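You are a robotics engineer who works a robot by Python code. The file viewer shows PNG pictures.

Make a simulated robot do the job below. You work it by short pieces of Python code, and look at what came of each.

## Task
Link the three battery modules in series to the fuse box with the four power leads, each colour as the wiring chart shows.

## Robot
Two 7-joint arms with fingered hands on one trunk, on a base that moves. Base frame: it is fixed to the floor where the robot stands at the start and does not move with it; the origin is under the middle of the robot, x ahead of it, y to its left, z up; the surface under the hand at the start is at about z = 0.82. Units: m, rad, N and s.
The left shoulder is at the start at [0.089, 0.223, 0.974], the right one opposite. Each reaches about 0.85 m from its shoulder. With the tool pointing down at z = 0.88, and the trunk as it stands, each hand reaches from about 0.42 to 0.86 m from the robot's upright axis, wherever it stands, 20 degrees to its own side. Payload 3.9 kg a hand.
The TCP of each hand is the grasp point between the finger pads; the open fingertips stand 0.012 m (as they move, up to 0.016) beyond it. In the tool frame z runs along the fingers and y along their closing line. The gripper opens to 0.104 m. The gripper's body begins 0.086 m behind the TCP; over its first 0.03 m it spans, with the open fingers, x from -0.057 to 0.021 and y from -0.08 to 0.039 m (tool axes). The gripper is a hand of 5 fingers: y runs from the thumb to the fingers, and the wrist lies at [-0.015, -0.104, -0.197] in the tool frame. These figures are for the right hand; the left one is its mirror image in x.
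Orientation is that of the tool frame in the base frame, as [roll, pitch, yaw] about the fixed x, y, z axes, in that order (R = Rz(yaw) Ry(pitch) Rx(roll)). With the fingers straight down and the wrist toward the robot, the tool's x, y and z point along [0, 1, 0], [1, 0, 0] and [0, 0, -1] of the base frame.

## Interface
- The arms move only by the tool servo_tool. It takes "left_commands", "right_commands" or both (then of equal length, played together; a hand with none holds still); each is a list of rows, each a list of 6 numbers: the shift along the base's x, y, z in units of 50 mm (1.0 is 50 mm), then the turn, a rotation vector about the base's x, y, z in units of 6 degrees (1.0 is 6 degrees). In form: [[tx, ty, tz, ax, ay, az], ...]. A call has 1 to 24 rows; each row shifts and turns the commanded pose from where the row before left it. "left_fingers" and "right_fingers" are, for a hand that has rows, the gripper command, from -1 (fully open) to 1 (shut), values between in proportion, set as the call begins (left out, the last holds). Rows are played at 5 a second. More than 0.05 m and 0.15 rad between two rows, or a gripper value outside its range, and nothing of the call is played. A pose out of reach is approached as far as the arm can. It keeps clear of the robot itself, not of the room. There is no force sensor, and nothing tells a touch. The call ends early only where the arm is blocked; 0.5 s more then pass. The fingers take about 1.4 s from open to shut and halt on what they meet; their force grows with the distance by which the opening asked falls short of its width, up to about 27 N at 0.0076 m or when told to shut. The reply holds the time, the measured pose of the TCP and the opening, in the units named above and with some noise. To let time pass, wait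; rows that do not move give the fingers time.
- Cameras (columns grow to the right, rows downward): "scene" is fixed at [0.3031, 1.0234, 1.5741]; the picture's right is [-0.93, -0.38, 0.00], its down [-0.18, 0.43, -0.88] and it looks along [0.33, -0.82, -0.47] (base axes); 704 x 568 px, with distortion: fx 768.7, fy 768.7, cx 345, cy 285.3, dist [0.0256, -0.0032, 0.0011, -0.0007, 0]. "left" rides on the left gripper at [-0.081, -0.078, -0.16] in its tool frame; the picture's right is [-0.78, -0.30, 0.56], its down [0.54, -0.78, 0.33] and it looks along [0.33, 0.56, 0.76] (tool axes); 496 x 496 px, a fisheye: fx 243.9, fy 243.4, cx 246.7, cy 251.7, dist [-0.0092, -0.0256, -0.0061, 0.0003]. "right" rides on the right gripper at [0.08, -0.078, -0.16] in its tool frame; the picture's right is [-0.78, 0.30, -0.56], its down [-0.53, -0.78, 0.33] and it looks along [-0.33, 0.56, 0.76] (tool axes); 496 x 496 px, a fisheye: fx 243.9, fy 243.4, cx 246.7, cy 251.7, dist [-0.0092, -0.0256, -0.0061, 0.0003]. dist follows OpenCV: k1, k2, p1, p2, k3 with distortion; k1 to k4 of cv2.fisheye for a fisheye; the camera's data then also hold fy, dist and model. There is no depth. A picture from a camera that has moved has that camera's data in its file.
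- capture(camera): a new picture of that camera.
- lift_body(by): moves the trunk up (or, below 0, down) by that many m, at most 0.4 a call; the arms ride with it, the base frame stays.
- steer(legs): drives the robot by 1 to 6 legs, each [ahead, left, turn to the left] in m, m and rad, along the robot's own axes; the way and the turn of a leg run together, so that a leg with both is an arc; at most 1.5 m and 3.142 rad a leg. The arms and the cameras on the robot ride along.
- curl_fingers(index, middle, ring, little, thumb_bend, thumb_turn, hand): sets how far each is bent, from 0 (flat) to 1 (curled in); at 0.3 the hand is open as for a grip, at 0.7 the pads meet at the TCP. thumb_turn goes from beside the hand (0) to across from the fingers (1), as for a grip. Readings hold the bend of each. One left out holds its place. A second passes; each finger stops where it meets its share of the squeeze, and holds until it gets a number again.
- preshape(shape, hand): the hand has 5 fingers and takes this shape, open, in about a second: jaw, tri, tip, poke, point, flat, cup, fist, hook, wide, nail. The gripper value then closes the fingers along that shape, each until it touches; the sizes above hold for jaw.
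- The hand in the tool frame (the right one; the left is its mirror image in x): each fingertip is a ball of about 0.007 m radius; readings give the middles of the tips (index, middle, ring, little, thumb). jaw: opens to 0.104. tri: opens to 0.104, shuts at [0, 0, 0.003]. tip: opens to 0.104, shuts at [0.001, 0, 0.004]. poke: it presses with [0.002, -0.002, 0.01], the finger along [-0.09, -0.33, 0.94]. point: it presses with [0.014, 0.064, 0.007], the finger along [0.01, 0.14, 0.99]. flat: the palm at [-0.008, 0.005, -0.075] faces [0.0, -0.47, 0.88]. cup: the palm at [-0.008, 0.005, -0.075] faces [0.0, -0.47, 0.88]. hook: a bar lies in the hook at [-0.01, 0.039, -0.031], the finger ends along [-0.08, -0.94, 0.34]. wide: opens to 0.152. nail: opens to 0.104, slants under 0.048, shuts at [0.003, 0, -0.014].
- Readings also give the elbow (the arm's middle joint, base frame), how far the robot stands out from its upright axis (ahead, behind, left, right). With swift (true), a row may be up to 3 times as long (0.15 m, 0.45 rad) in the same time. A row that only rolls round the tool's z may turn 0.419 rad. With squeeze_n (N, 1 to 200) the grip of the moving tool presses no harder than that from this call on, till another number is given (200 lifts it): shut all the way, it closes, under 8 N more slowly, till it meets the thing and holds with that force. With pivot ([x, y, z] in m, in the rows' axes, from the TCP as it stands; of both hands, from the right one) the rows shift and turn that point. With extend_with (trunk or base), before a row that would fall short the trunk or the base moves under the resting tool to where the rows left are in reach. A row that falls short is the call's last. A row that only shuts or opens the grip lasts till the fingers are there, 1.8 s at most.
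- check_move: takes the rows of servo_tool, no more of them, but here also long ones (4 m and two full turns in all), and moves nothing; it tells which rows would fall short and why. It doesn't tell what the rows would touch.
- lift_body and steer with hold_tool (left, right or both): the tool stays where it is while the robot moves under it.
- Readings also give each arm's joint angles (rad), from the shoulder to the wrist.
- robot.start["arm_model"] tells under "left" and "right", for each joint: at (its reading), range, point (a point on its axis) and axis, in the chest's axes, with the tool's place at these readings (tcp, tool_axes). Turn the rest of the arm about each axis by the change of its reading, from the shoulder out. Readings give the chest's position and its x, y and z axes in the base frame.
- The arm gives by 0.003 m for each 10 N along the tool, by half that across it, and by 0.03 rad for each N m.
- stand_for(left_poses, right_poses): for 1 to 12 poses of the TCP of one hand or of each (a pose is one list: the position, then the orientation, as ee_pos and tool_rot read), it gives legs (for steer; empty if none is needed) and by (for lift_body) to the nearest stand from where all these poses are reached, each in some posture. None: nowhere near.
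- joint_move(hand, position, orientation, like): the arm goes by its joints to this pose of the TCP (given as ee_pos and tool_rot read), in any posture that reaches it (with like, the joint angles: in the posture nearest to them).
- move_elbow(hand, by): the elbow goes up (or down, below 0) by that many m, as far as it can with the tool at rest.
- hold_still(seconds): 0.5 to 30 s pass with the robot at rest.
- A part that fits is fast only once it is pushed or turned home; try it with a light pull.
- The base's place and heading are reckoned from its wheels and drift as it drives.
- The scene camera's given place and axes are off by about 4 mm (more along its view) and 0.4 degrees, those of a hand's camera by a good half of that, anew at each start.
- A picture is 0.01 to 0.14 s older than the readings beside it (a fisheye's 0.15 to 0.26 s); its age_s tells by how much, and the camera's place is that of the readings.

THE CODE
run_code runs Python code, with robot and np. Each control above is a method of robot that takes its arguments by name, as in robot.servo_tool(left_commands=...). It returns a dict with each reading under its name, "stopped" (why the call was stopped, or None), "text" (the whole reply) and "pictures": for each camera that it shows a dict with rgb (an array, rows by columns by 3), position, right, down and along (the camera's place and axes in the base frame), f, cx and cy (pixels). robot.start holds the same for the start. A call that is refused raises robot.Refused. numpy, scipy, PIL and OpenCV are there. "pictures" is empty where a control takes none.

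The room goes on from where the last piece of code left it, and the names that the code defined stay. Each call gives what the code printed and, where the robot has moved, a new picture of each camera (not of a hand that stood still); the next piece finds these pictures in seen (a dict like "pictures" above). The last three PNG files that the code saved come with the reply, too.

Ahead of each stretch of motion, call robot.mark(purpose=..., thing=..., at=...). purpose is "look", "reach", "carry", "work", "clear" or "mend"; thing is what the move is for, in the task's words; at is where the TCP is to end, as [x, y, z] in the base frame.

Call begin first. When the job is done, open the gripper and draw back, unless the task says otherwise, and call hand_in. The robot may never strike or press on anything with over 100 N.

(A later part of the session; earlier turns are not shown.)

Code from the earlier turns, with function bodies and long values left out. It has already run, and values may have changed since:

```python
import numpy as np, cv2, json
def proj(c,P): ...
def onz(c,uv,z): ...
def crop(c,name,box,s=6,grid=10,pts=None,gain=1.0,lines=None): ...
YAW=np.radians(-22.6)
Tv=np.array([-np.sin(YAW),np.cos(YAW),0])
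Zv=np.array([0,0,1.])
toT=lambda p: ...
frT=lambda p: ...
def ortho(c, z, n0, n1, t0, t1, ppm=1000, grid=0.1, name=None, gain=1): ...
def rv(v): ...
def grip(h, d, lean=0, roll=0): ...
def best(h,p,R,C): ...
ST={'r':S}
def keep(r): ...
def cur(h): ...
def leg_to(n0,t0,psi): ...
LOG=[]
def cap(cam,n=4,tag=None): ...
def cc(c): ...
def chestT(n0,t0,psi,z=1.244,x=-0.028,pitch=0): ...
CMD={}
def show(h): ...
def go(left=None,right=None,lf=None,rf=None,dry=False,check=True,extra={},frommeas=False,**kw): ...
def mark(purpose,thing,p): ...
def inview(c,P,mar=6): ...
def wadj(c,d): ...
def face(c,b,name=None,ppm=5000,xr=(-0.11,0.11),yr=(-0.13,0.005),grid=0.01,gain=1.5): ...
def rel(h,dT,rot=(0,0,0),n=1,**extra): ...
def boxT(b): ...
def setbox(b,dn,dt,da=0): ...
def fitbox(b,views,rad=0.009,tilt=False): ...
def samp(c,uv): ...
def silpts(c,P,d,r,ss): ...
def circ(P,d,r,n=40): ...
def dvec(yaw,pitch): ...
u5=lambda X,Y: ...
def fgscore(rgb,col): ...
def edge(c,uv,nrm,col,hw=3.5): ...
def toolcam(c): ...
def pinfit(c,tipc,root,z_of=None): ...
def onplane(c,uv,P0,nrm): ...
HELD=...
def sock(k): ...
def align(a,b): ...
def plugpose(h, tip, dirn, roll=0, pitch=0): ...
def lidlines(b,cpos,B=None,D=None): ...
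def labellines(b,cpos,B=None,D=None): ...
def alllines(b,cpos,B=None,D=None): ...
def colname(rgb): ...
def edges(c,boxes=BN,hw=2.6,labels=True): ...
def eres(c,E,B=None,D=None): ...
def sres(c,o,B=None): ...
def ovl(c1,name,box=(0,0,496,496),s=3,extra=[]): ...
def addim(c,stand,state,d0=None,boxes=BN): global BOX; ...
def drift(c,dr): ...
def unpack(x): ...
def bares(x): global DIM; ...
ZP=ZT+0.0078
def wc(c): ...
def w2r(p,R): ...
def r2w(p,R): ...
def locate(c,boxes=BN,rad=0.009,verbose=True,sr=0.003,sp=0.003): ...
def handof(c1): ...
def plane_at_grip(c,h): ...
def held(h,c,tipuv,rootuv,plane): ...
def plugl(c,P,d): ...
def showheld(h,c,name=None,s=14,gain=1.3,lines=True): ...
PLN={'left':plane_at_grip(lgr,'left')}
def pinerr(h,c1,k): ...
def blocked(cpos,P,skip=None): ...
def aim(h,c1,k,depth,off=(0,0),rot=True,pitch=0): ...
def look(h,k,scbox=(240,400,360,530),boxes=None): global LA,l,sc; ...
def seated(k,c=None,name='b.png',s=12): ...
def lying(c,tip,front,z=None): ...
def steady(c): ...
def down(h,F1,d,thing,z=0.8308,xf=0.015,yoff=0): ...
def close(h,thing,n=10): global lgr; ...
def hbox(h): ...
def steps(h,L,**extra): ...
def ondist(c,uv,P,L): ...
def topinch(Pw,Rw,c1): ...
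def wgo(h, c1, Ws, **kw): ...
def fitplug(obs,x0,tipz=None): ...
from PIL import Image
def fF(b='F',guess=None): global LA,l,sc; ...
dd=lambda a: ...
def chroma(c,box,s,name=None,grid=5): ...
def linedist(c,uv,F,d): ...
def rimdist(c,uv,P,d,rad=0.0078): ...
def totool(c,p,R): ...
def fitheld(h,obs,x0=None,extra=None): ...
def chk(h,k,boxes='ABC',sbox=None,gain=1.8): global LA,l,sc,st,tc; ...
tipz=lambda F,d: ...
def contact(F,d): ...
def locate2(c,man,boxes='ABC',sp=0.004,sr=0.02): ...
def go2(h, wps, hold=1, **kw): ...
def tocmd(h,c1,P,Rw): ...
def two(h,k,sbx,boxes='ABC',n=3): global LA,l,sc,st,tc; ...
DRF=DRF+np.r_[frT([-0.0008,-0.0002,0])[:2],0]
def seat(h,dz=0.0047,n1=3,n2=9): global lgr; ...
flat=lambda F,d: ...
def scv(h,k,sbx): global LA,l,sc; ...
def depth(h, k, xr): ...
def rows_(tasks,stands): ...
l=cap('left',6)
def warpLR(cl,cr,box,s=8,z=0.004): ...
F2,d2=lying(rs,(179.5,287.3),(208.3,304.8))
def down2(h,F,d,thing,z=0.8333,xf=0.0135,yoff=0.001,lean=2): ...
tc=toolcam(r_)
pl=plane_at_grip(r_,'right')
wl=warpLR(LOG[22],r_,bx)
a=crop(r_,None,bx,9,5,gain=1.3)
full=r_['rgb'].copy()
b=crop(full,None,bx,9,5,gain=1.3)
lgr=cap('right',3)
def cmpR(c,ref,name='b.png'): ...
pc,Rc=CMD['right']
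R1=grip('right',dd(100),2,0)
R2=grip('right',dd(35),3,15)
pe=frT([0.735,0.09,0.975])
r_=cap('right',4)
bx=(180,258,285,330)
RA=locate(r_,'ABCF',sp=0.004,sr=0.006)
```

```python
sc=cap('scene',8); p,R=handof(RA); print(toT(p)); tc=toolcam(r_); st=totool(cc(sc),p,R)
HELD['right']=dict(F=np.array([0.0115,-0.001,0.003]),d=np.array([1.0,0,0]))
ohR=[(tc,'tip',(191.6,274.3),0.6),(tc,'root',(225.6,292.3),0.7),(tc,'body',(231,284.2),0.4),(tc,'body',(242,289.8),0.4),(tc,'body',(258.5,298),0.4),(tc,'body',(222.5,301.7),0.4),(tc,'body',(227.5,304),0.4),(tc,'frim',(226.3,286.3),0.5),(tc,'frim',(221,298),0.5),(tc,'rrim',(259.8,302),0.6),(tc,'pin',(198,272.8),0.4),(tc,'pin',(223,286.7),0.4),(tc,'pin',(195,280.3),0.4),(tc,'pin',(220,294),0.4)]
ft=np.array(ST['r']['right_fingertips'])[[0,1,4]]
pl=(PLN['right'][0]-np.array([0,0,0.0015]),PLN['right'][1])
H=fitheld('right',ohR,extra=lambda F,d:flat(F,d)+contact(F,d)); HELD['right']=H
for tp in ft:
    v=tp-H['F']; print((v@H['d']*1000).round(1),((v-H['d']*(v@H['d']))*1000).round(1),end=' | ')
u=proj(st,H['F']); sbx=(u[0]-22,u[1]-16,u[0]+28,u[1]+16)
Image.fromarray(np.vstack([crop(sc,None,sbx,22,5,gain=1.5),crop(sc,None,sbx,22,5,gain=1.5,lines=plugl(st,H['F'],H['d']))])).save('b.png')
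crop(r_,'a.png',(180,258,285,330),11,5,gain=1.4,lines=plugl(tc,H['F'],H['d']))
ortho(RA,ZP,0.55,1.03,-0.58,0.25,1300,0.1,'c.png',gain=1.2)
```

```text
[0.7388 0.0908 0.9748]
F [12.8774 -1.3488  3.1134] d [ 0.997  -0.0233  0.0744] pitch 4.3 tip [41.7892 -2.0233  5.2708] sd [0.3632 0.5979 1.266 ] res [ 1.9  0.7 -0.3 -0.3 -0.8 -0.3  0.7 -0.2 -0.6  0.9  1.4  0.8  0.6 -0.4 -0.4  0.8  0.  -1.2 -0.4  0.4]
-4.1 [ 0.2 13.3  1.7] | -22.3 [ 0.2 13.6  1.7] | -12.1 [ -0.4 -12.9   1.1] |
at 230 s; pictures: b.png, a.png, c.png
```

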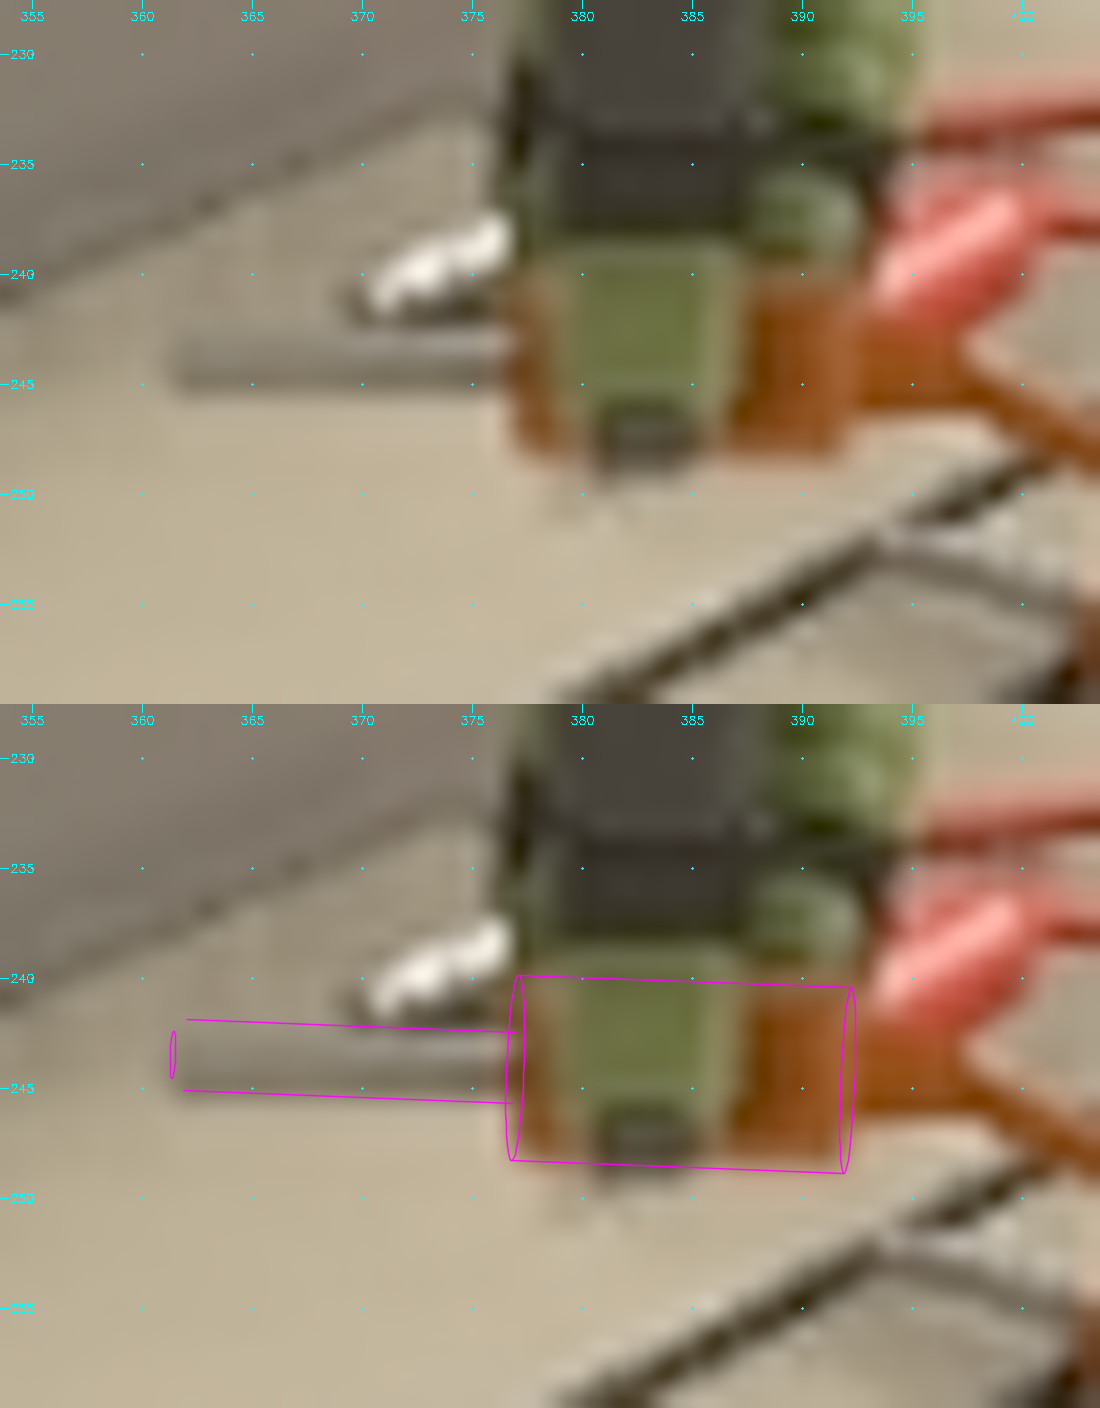

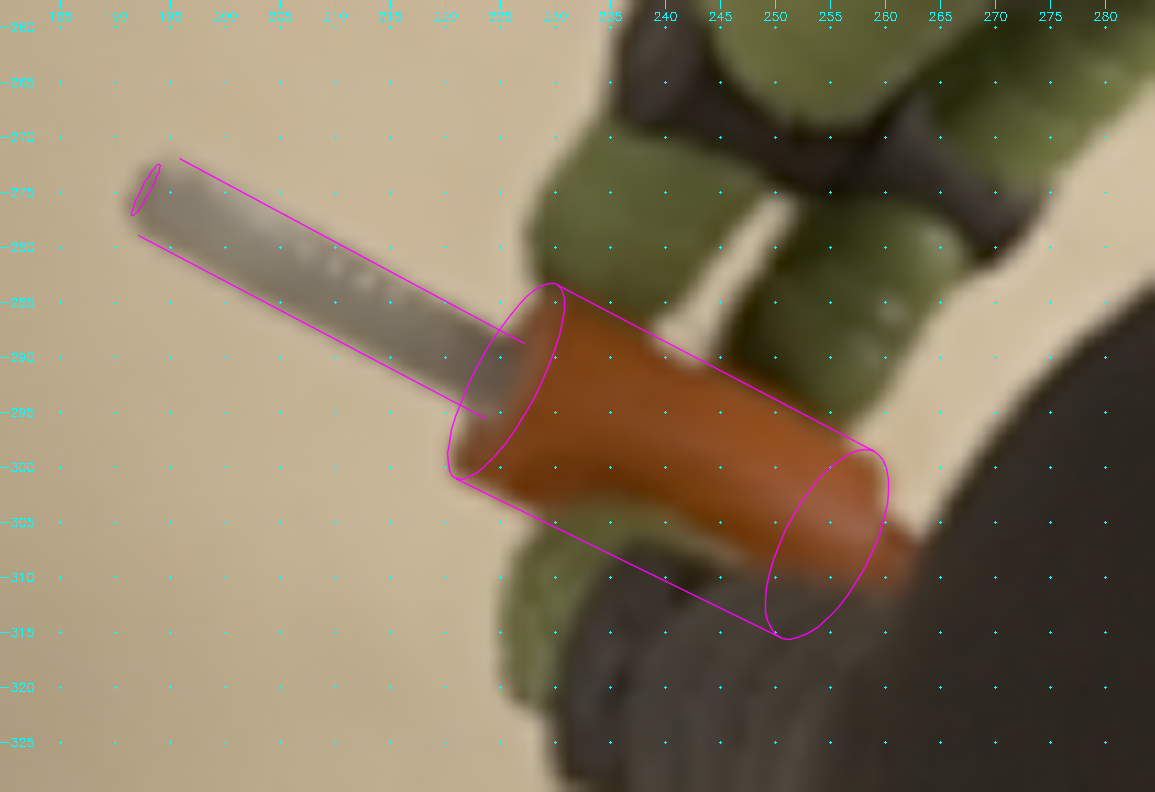

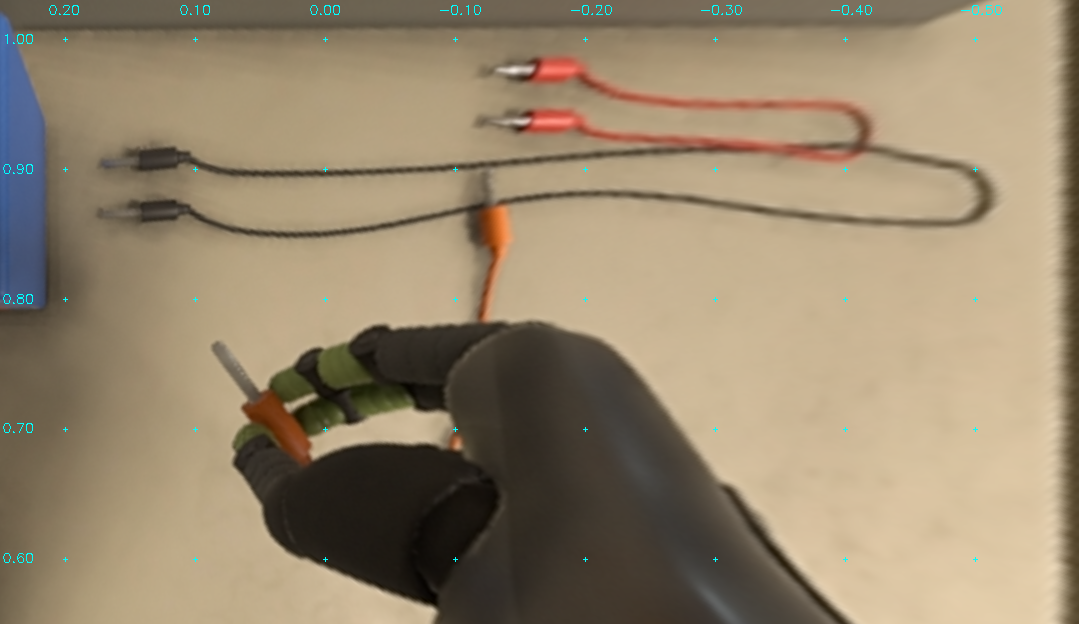

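```python
osR=[(st,'tip',(361.2,243.7),0.4),(st,'pin',(363,245.3),0.3),(st,'pin',(375,245.4),0.3),(st,'body',(378,248.4),0.3),(st,'body',(390.5,248.4),0.3),(st,'body',(390,240),0.4)]
H=fitheld('right',ohR+osR,extra=lambda F,d:flat(F,d)+contact(F,d)); HELD['right']=H
pts=[frT([-0.11,1.06,z]) for z in (0,0.5,1.0,1.3)]
cand=[]
for i,c in enumerate(LOG):
    if c['cam']=='scene': continue
    v=[bool(inview(c,p,10)) for p in pts]
    if any(v): cand.append((i,v))
print(cand[:40])
ims=[]
for i,v in (cand[:1]+cand[len(cand)//2:len(cand)//2+1]+cand[-1:]):
    ims.append(crop(LOG[i],None,(0,0,496,496),1,0,pts=[proj(LOG[i],p) for p,o in zip(pts,v) if o]))
if ims: Image.fromarray(np.hstack(ims)).save('a.png')
print(leg_to(0.25,0.50,15), ST['r']['stands out'])
```

```text
F [12.9977 -1.4145  2.9863] d [ 0.9958 -0.0164  0.0906] pitch 5.2 tip [41.8745 -1.8894  5.6142] sd [0.2266 0.2917 0.4314] res [ 1.6  0.6 -0.4 -0.3 -0.9 -0.4  0.6 -0.2 -0.7  0.8  1.3  1.   0.7 -0.4 -0.4  0.8  0.3 -0.2  0.1 -0.5  0.6 -0.4  0.1  0.1 -1.7 -0.5  0.6]
[(1, [True, False, False, False]), (5, [True, True, False, False]), (7, [True, True, False, False]), (12, [True, True, False, False]), (14, [True, True, False, False]), (26, [True, True, True, False]), (28, [True, True, True, False]), (30, [True, True, True, False]), (32, [True, True, True, False]), (34, [True, True, True, False]), (36, [True, True, True, False]), (38, [True, True, True, False]), (40, [True, True, True, False]), (48, [True, True, True, False]), (50, [True, True, True, False]), (52, [True, True, False, False]), (54, [True, True, True, False]), (55, [True, True, True, False]), (56, [True, True, True, False]), (57, [True, True, True, False]), (58, [True, True, True, False]), (59, [True, True, False, False]), (60, [True, True, False, False]),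 (62, [True, True, True, False]), (63, [True, True, True, False]), (64, [True, True, True, False]), (65, [True, True, False, False]), (68, [True, True, False, False]), (69, [True, False, False, False]), (70, [True, False, False, False]), (72, [True, False, False, False]), (74, [True, True, False, False]), (76, [True, True, False, False]), (78, [True, True, False, False]), (80, [True, True, False, False]), (82, [True, True, True, False]), (83, [True, True, True, False]), (84, [True, True, True, False]), (85, [True, True, True, False]), (86, [True, True, True, False])]
[0.03729033840712644, 0.31014059138565964, 0.2673549768484309] [0.528, 0.331, 0.596, 0.41]
at 230 s; pictures: a.png
```

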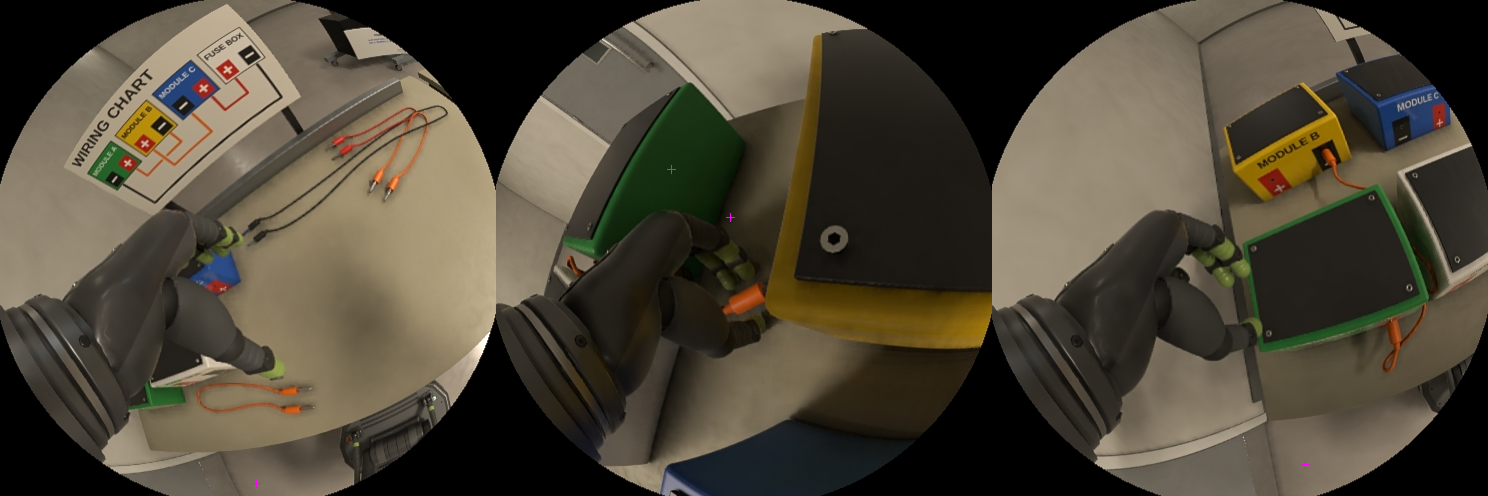

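```python
print([(i,c['cam'],c['st']['t'],np.round(toT(np.r_[c['st']['robot x, y, heading'][:2],0])[:2],2).tolist()) for i,c in enumerate(LOG) if i in (0,1,2,3,4,5,7,12,14,26,48,65,78)])
print(robot.start['stands out'] if 'stands out' in robot.start else None)
a=crop(LOG[0] if LOG[0]['cam']=='scene' else LOG[3],None,(0,200,704,568),2,0,gain=1.8)
Image.fromarray(a).save('a.png')
crop(LOG[1],'b.png',(280,330,480,496),6,10,gain=1.8)
crop(r_,'c.png',(150,380,400,496),5,10,gain=1.6)
```

```text
[(0, 'scene', 6.2, [0.1, 0.1]), (1, 'left', 6.2, [0.1, 0.1]), (2, 'right', 6.2, [0.1, 0.1]), (3, 'left', 7.9, [0.16, 0.1]), (4, 'right', 7.9, [0.16, 0.1]), (5, 'left', 12.5, [0.16, 0.1]), (7, 'left', 15.1, [0.16, 0.1]), (12, 'left', 21.4, [0.16, 0.1]), (14, 'left', 24.1, [0.16, 0.1]), (26, 'left', 47.8, [0.16, 0.1]), (48, 'left', 70.9, [0.16, 0.1]), (65, 'left', 106.6, [0.25, 0.19]), (78, 'left', 134.1, [0.25, 0.19])]
[0.579, 0.444, 0.299, 0.594]
at 230 s; pictures: a.png, b.png, c.png
```

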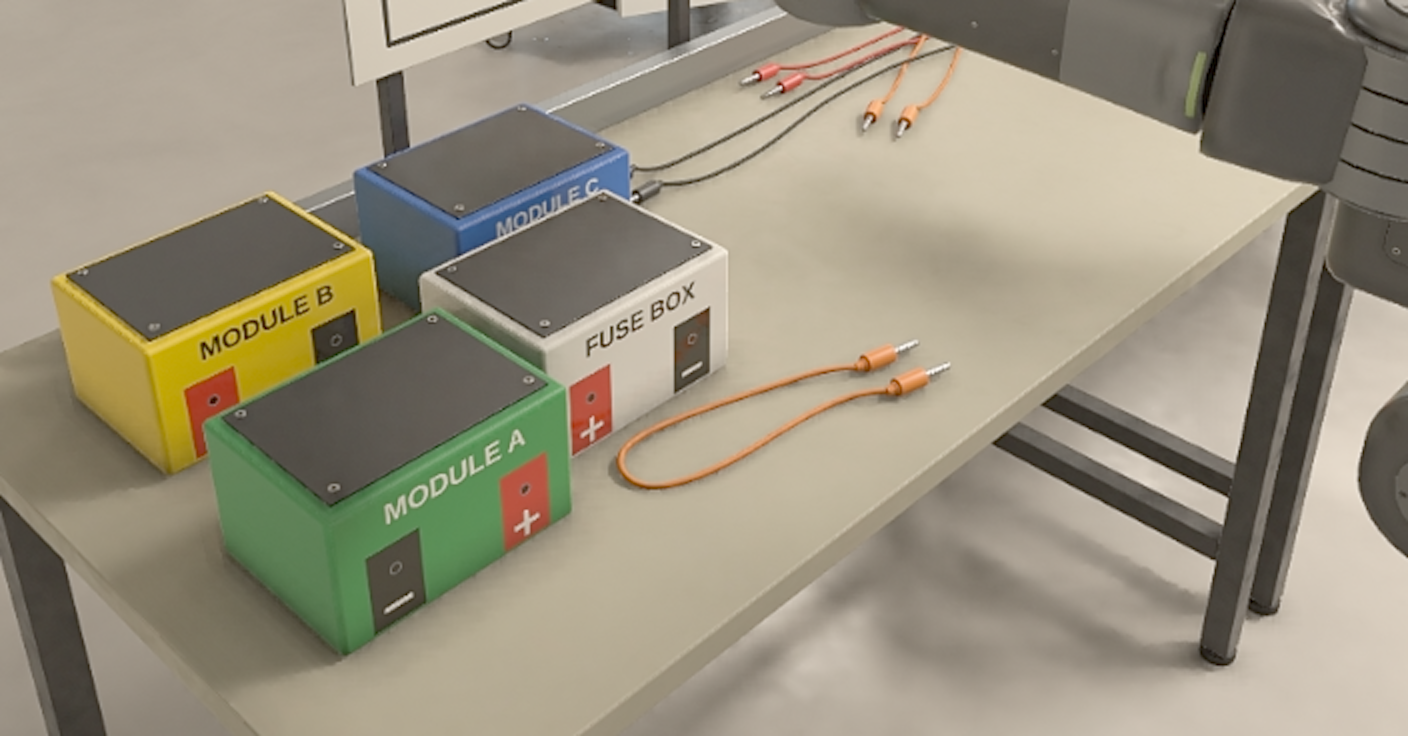

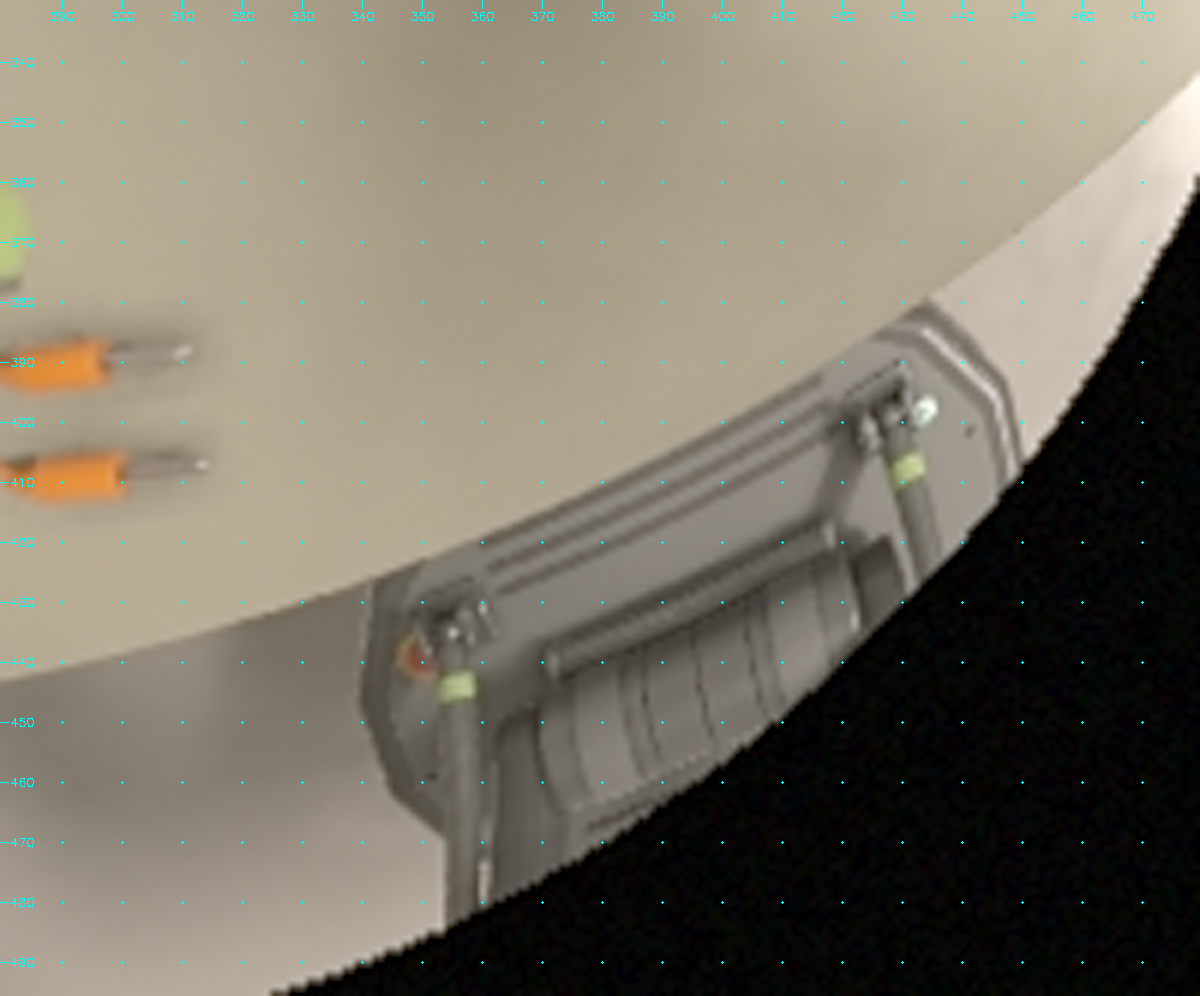

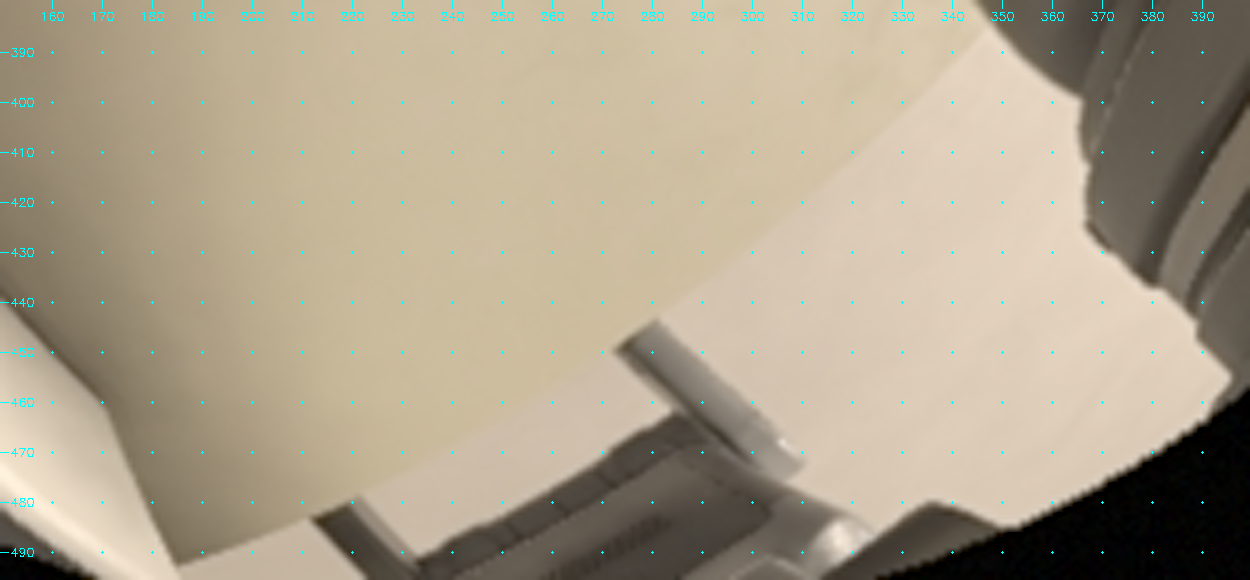

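```python
c1=cc(LOG[1]); b0=toT(np.r_[LOG[1]['st']['robot x, y, heading'][:2],0]); print(b0,LOG[1]['st']['robot x, y, heading'][2]-YAW)
for z in (0.1,0.2,0.3):
    print(z,[np.round(toT(onz(c1,uv,z))[:2]-b0[:2],3).tolist() for uv in [(341,426),(340,447),(345,462),(434,380),(446,393),(450,407)]])
s0=cc(LOG[0]); print('front right foot',toT(onz(s0,(609,529),0.0)))
for t in (0.70,0.72,0.74): print(t,[np.round(toT(onplane(s0,uv,frT([0,t,0]),Tv)),3).tolist() for uv in [(0,462),(33,482),(25,566),(52,566)]])
print([ (c['st']['stands out']) for c in LOG[:8]])
```

```text
[0.0998 0.0988 0.    ] 0.002444410950718512
0.1 [[0.121, 0.258], [-0.002, 0.3], [-0.113, 0.302], [0.12, -0.231], [0.01, -0.271], [-0.09, -0.276]]
0.2 [[0.146, 0.226], [0.034, 0.264], [-0.068, 0.266], [0.146, -0.222], [0.045, -0.258], [-0.046, -0.263]]
0.3 [[0.172, 0.194], [0.07, 0.228], [-0.022, 0.23], [0.171, -0.212], [0.08, -0.245], [-0.003, -0.25]]
front right foot [ 0.4567 -0.5382  0.    ]
0.7 [[1.183, 0.7, 0.567], [1.025, 0.7, 0.616], [1.203, 0.7, 0.269], [1.035, 0.7, 0.398]]
0.72 [[1.111, 0.72, 0.623], [0.962, 0.72, 0.669], [1.131, 0.72, 0.341], [0.972, 0.72, 0.463]]
0.74 [[1.039, 0.74, 0.679], [0.899, 0.74, 0.722], [1.058, 0.74, 0.413], [0.908, 0.74, 0.528]]
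[[0.576, 0.329, 0.329, 0.622], [0.576, 0.329, 0.329, 0.622], [0.576, 0.329, 0.329, 0.622], [0.578, 0.328, 0.331, 0.621], [0.578, 0.328, 0.331, 0.621], [0.604, 0.328, 0.553, 0.618], [0.604, 0.328, 0.553, 0.618], [0.585, 0.327, 0.56, 0.618]]
at 230 s; pictures: none, as the robot has not moved
```

```python
s_,ax=sock('B_L')
for st_ in [(0.25,0.42,15),(0.25,0.42,20),(0.25,0.42,25),(0.26,0.41,20),(0.26,0.41,25),(0.24,0.44,20)]:
    C=chestT(*st_); o=[]
    for ro in (25,35,45):
        P,Rw=plugpose('right',s_+ax*0.036,ax,roll=ro); s,q,e=best('right',P,Rw,C); o.append((round(s,2),None if q is None else round(q[3],2)))
    hi=best('right',frT([0.735,0.60,0.975]),grip('right',dd(10),4,30),C)[0]
    print(st_,o,round(hi,2),'leg dist',round(np.hypot(0.437-st_[0],0.708-st_[1]),3))
```

```text
(0.25, 0.42, 15) [(-1, None), (np.float64(0.12), np.float64(0.33)), (np.float64(0.34), np.float64(0.69))] 0.27 leg dist 0.343
(0.25, 0.42, 20) [(-1, None), (np.float64(0.33), np.float64(0.64)), (np.float64(0.39), np.float64(0.86))] 0.2 leg dist 0.343
(0.25, 0.42, 25) [(np.float64(0.31), np.float64(0.54)), (np.float64(0.36), np.float64(0.83)), (np.float64(0.41), np.float64(1.01))] 0.16 leg dist 0.343
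(0.26, 0.41, 20) [(-1, None), (np.float64(0.3), np.float64(0.65)), (np.float64(0.37), np.float64(0.87))] 0.2 leg dist 0.347
(0.26, 0.41, 25) [(np.float64(0.29), np.float64(0.54)), (np.float64(0.34), np.float64(0.84)), (np.float64(0.39), np.float64(1.02))] 0.14 leg dist 0.347
(0.24, 0.44, 20) [(np.float64(0.16), np.float64(0.28)), (np.float64(0.37), np.float64(0.7)), (np.float64(0.43), np.float64(0.9))] 0.22 leg dist 0.333
at 230 s; pictures: none, as the robot has not moved
```

```python
mark('carry','orange lead',frT([0.727,0.53,0.975]))
keep(robot.steer(legs=[leg_to(0.25,0.42,25)])); CMD.clear(); show('right'); print(ST['r']['robot x, y, heading'],ST['r']['right_fingertips'])
keep(robot.servo_tool(right_commands=[[0]*6]))
r_=cap('right',4); sc=cap('scene',3); RA=locate(r_,'ABCF',rad=0.016,sp=0.01,sr=0.012); print(toT(handof(RA)[0]))
crop(r_,'a.png',(180,258,285,330),11,5,gain=1.4,lines=plugl(toolcam(r_),H['F'],H['d']))
```

```text
t=232.1 right T=[0.7274 0.5298 0.9761] w=0.0136 q=[1.539, 0.452, -1.67, 1.691, 1.19, -1.655, 2.229] elb=[0.6879 0.233  1.2281]
[0.3916, 0.2841, 0.039] [[0.009, 0.012, 0.0045], [-0.0092, 0.0128, 0.0032], [-0.0256, -0.0046, -0.0658], [-0.0373, -0.006, -0.0705], [0.0004, -0.014, 0.0033]]
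right 10 screws 109 edge pts; shift [-1.1  3.4 -0.5] turn [ 0.05 -0.04  0.16] res 0.5 0.12
[0.734  0.5346 0.9752]
at 232 s; pictures: scene, right, left, a.png
```

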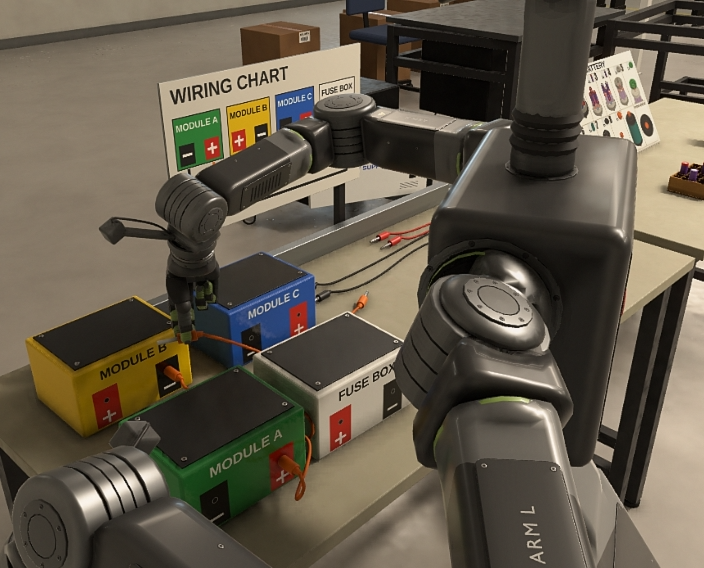

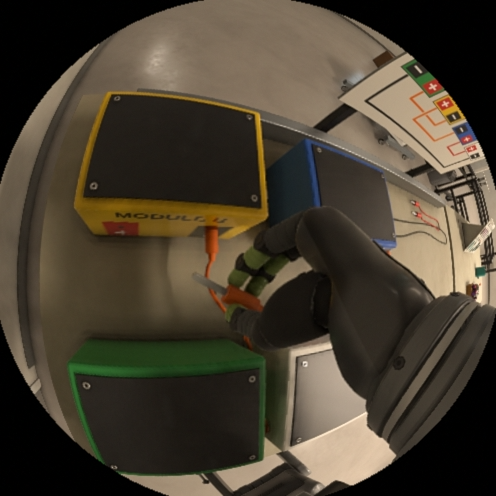

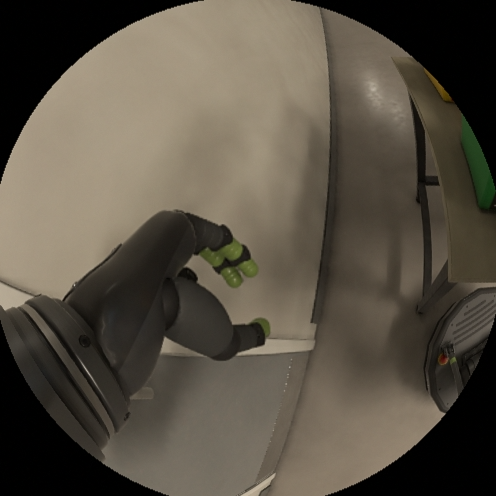

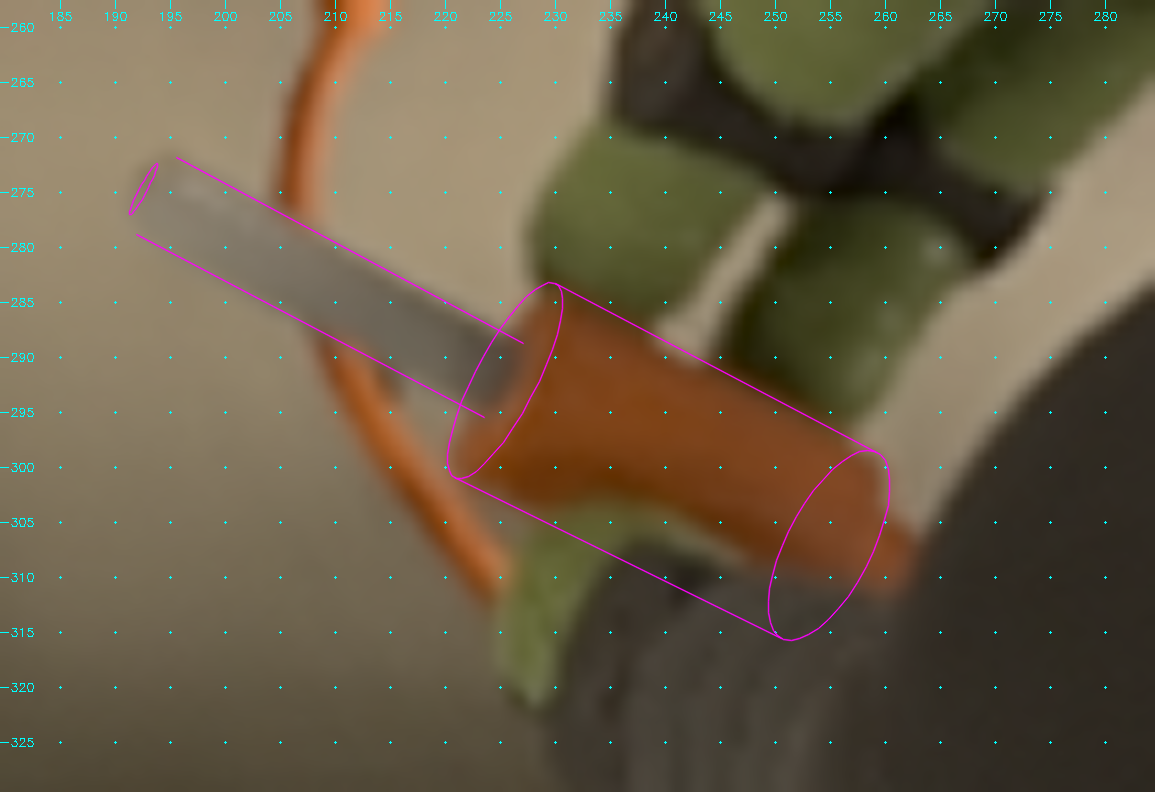

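```python
DRF=DRF+np.r_[RA['d'][:2],0]
s0,a0=sock('B_R'); u=proj(RA,s0-a0*0.014); bx=(u[0]-22,u[1]-22,u[0]+22,u[1]+22)
Image.fromarray(np.hstack([crop(r_,None,bx,13,0,gain=1.4),crop(r_,None,bx,13,0,gain=1.4,lines=plugl(RA,s0,a0)[4:6])])).save('c.png')
CMD['right']=cur('right')
P,Rw=plugpose('right',s_-ax*0.008,ax,roll=35); print(toT(P))
W=[(frT([0.742,0.615,0.968]),rv(Zv*np.radians(10))@Rw),(P-ax*0.008+Zv*0.02,Rw),(P,Rw)]
mark('carry','orange lead',P)
go(right=[tocmd('right',RA,a,b) for a,b in W],v=0.02,w=0.10,blend=0.015)
keep(robot.servo_tool(right_commands=[[0]*6]))
u=proj(cc(sc),s_); sbxB=(u[0]-15,u[1]-18,u[0]+42,u[1]+22)
two('right','B_L',sbxB,'ABCF')
```

```text
[0.7626 0.6345 0.8724]
t=236.3 right T=[0.7547 0.6303 0.8722] w=0.0136 q=[1.133, 0.166, -1.293, 1.136, 1.028, -1.573, 2.976] elb=[0.6407 0.3093 1.1069] err_mm=[-0.9 -1.2 -2.5] err_deg=[0.24 0.17 0.1 ]
[[0.009, 0.012, 0.0045], [-0.0092, 0.0128, 0.0032], [-0.0256, -0.0046, -0.0658], [-0.0373, -0.006, -0.0705], [0.0004, -0.014, 0.0033]]
right 5 screws 41 edge pts; shift [ 0.4  5.4 -0.5] turn [-0.03  0.07  0.04] res 0.63 0.13
pin end vs socket (in, left, up) mm [-7.1  1.7 -0.6] yaw 0.1 pitch up -0.2
at 237 s; pictures: scene, right, c.png, a.png, b.png
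```

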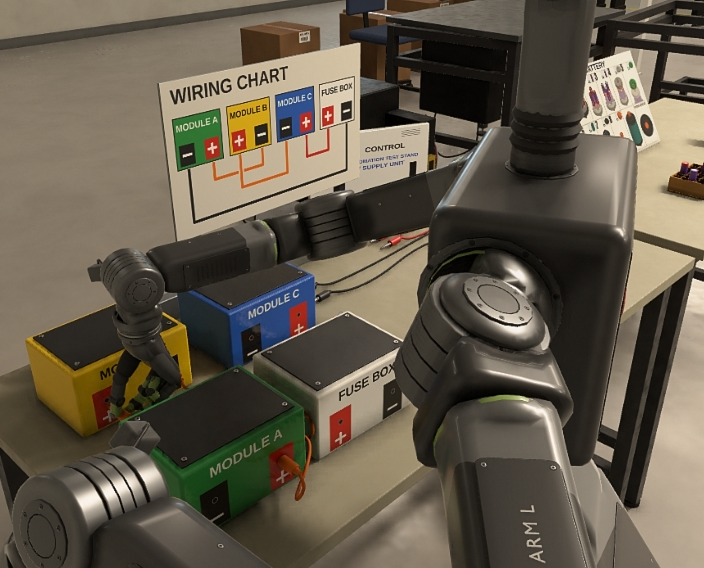

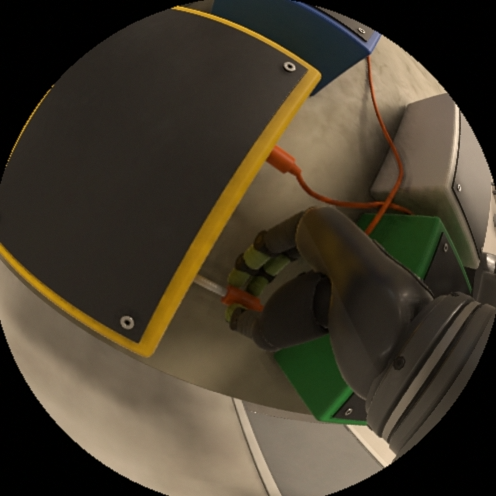

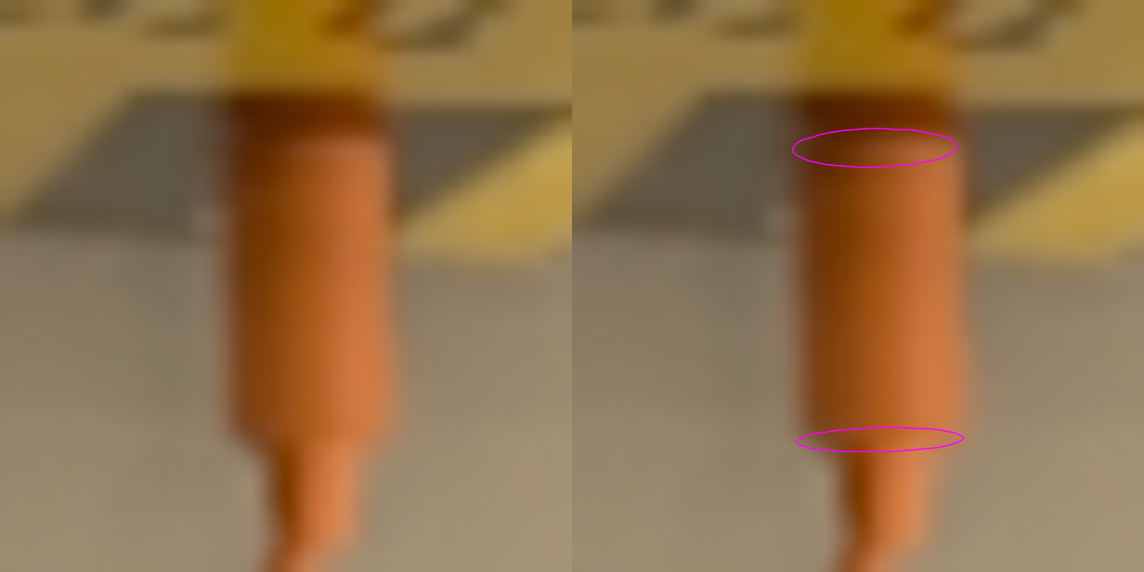

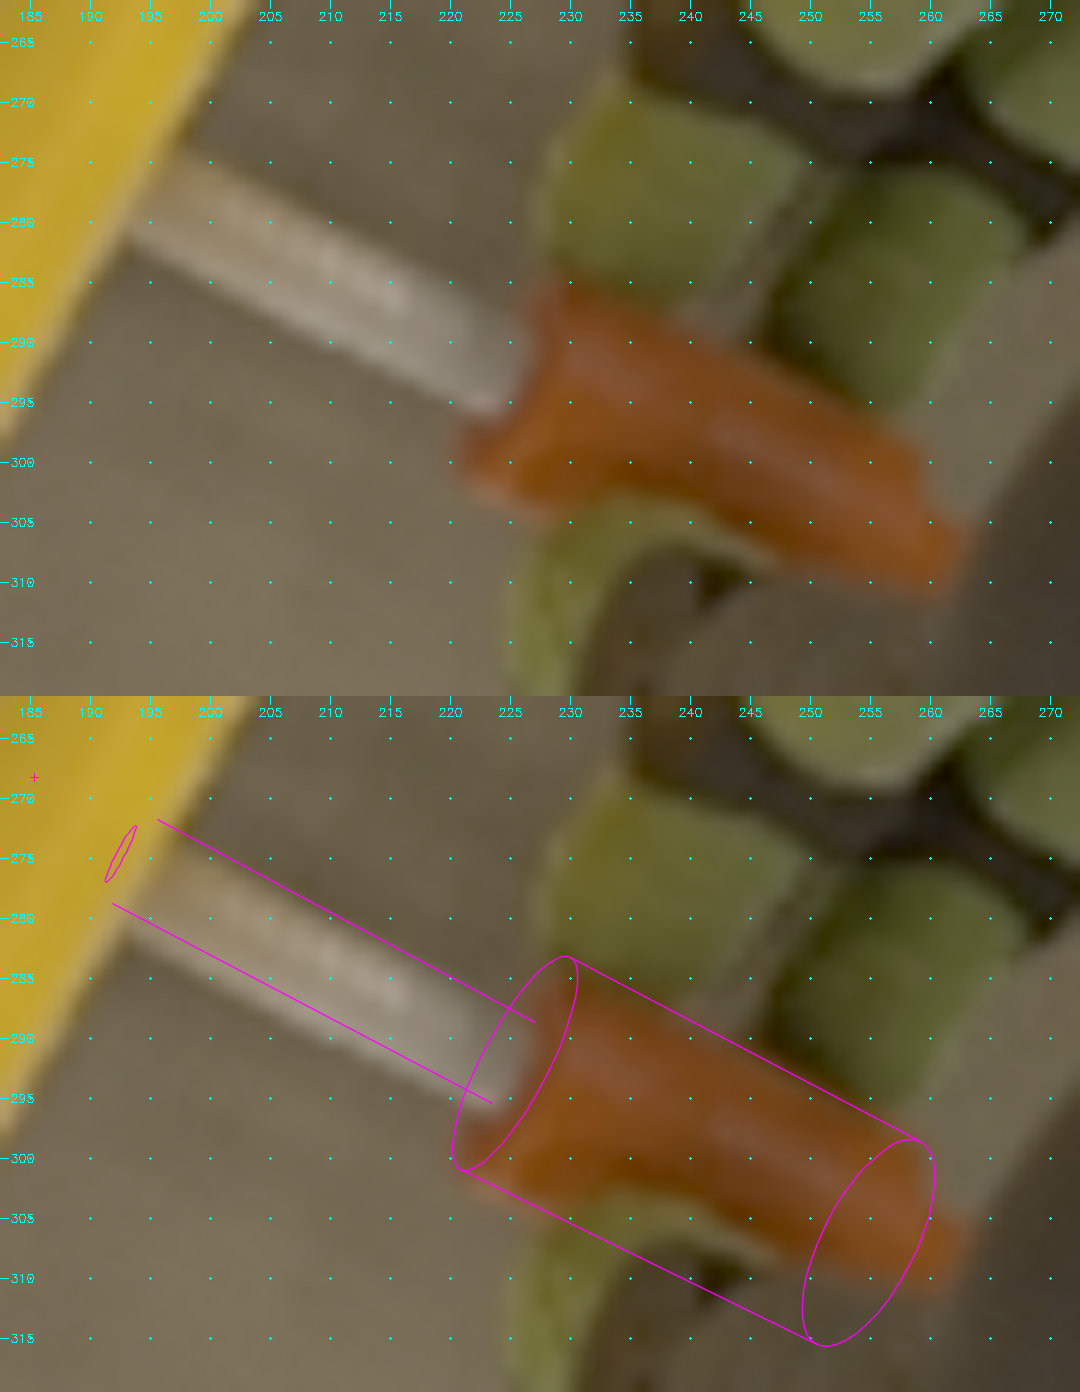

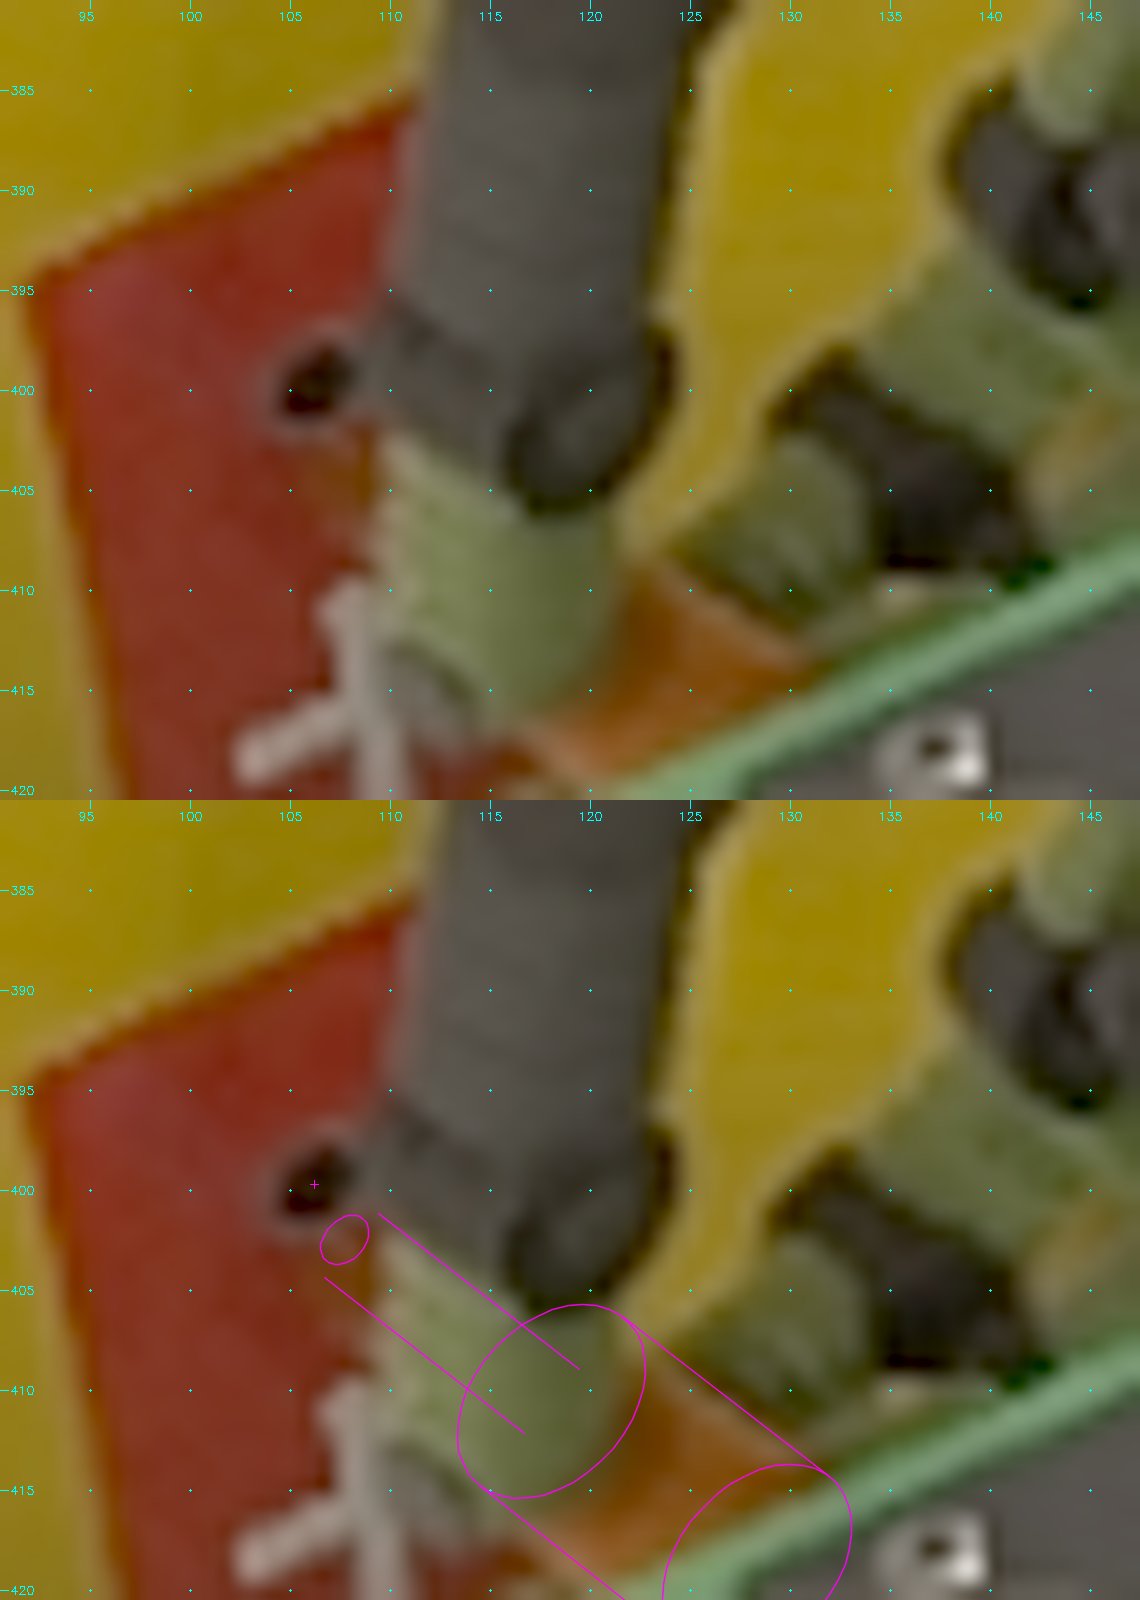

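```python
import inspect
two('right','B_L',sbxB,'ABCF'); print(HELD['right'], sbxB); Image.fromarray(l['rgb'].astype(np.uint8)).save('c.png')
```

```text
[[0.009, 0.012, 0.0045], [-0.0092, 0.0128, 0.0032], [-0.0256, -0.0046, -0.0658], [-0.0373, -0.006, -0.0705], [0.0004, -0.014, 0.0033]]
right 5 screws 40 edge pts; shift [ 0.4  5.4 -0.5] turn [-0.03  0.07  0.04] res 0.64 0.12
pin end vs socket (in, left, up) mm [-7.1  1.7 -0.6] yaw 0.1 pitch up -0.2
{'F': array([ 0.013 , -0.0014,  0.003 ]), 'd': array([ 0.9958, -0.0164,  0.0906])} (np.float64(91.21570073694869), np.float64(381.7012226653083), np.float64(148.2157007369487), np.float64(421.7012226653083))
at 237 s; pictures: a.png, b.png, c.png
```

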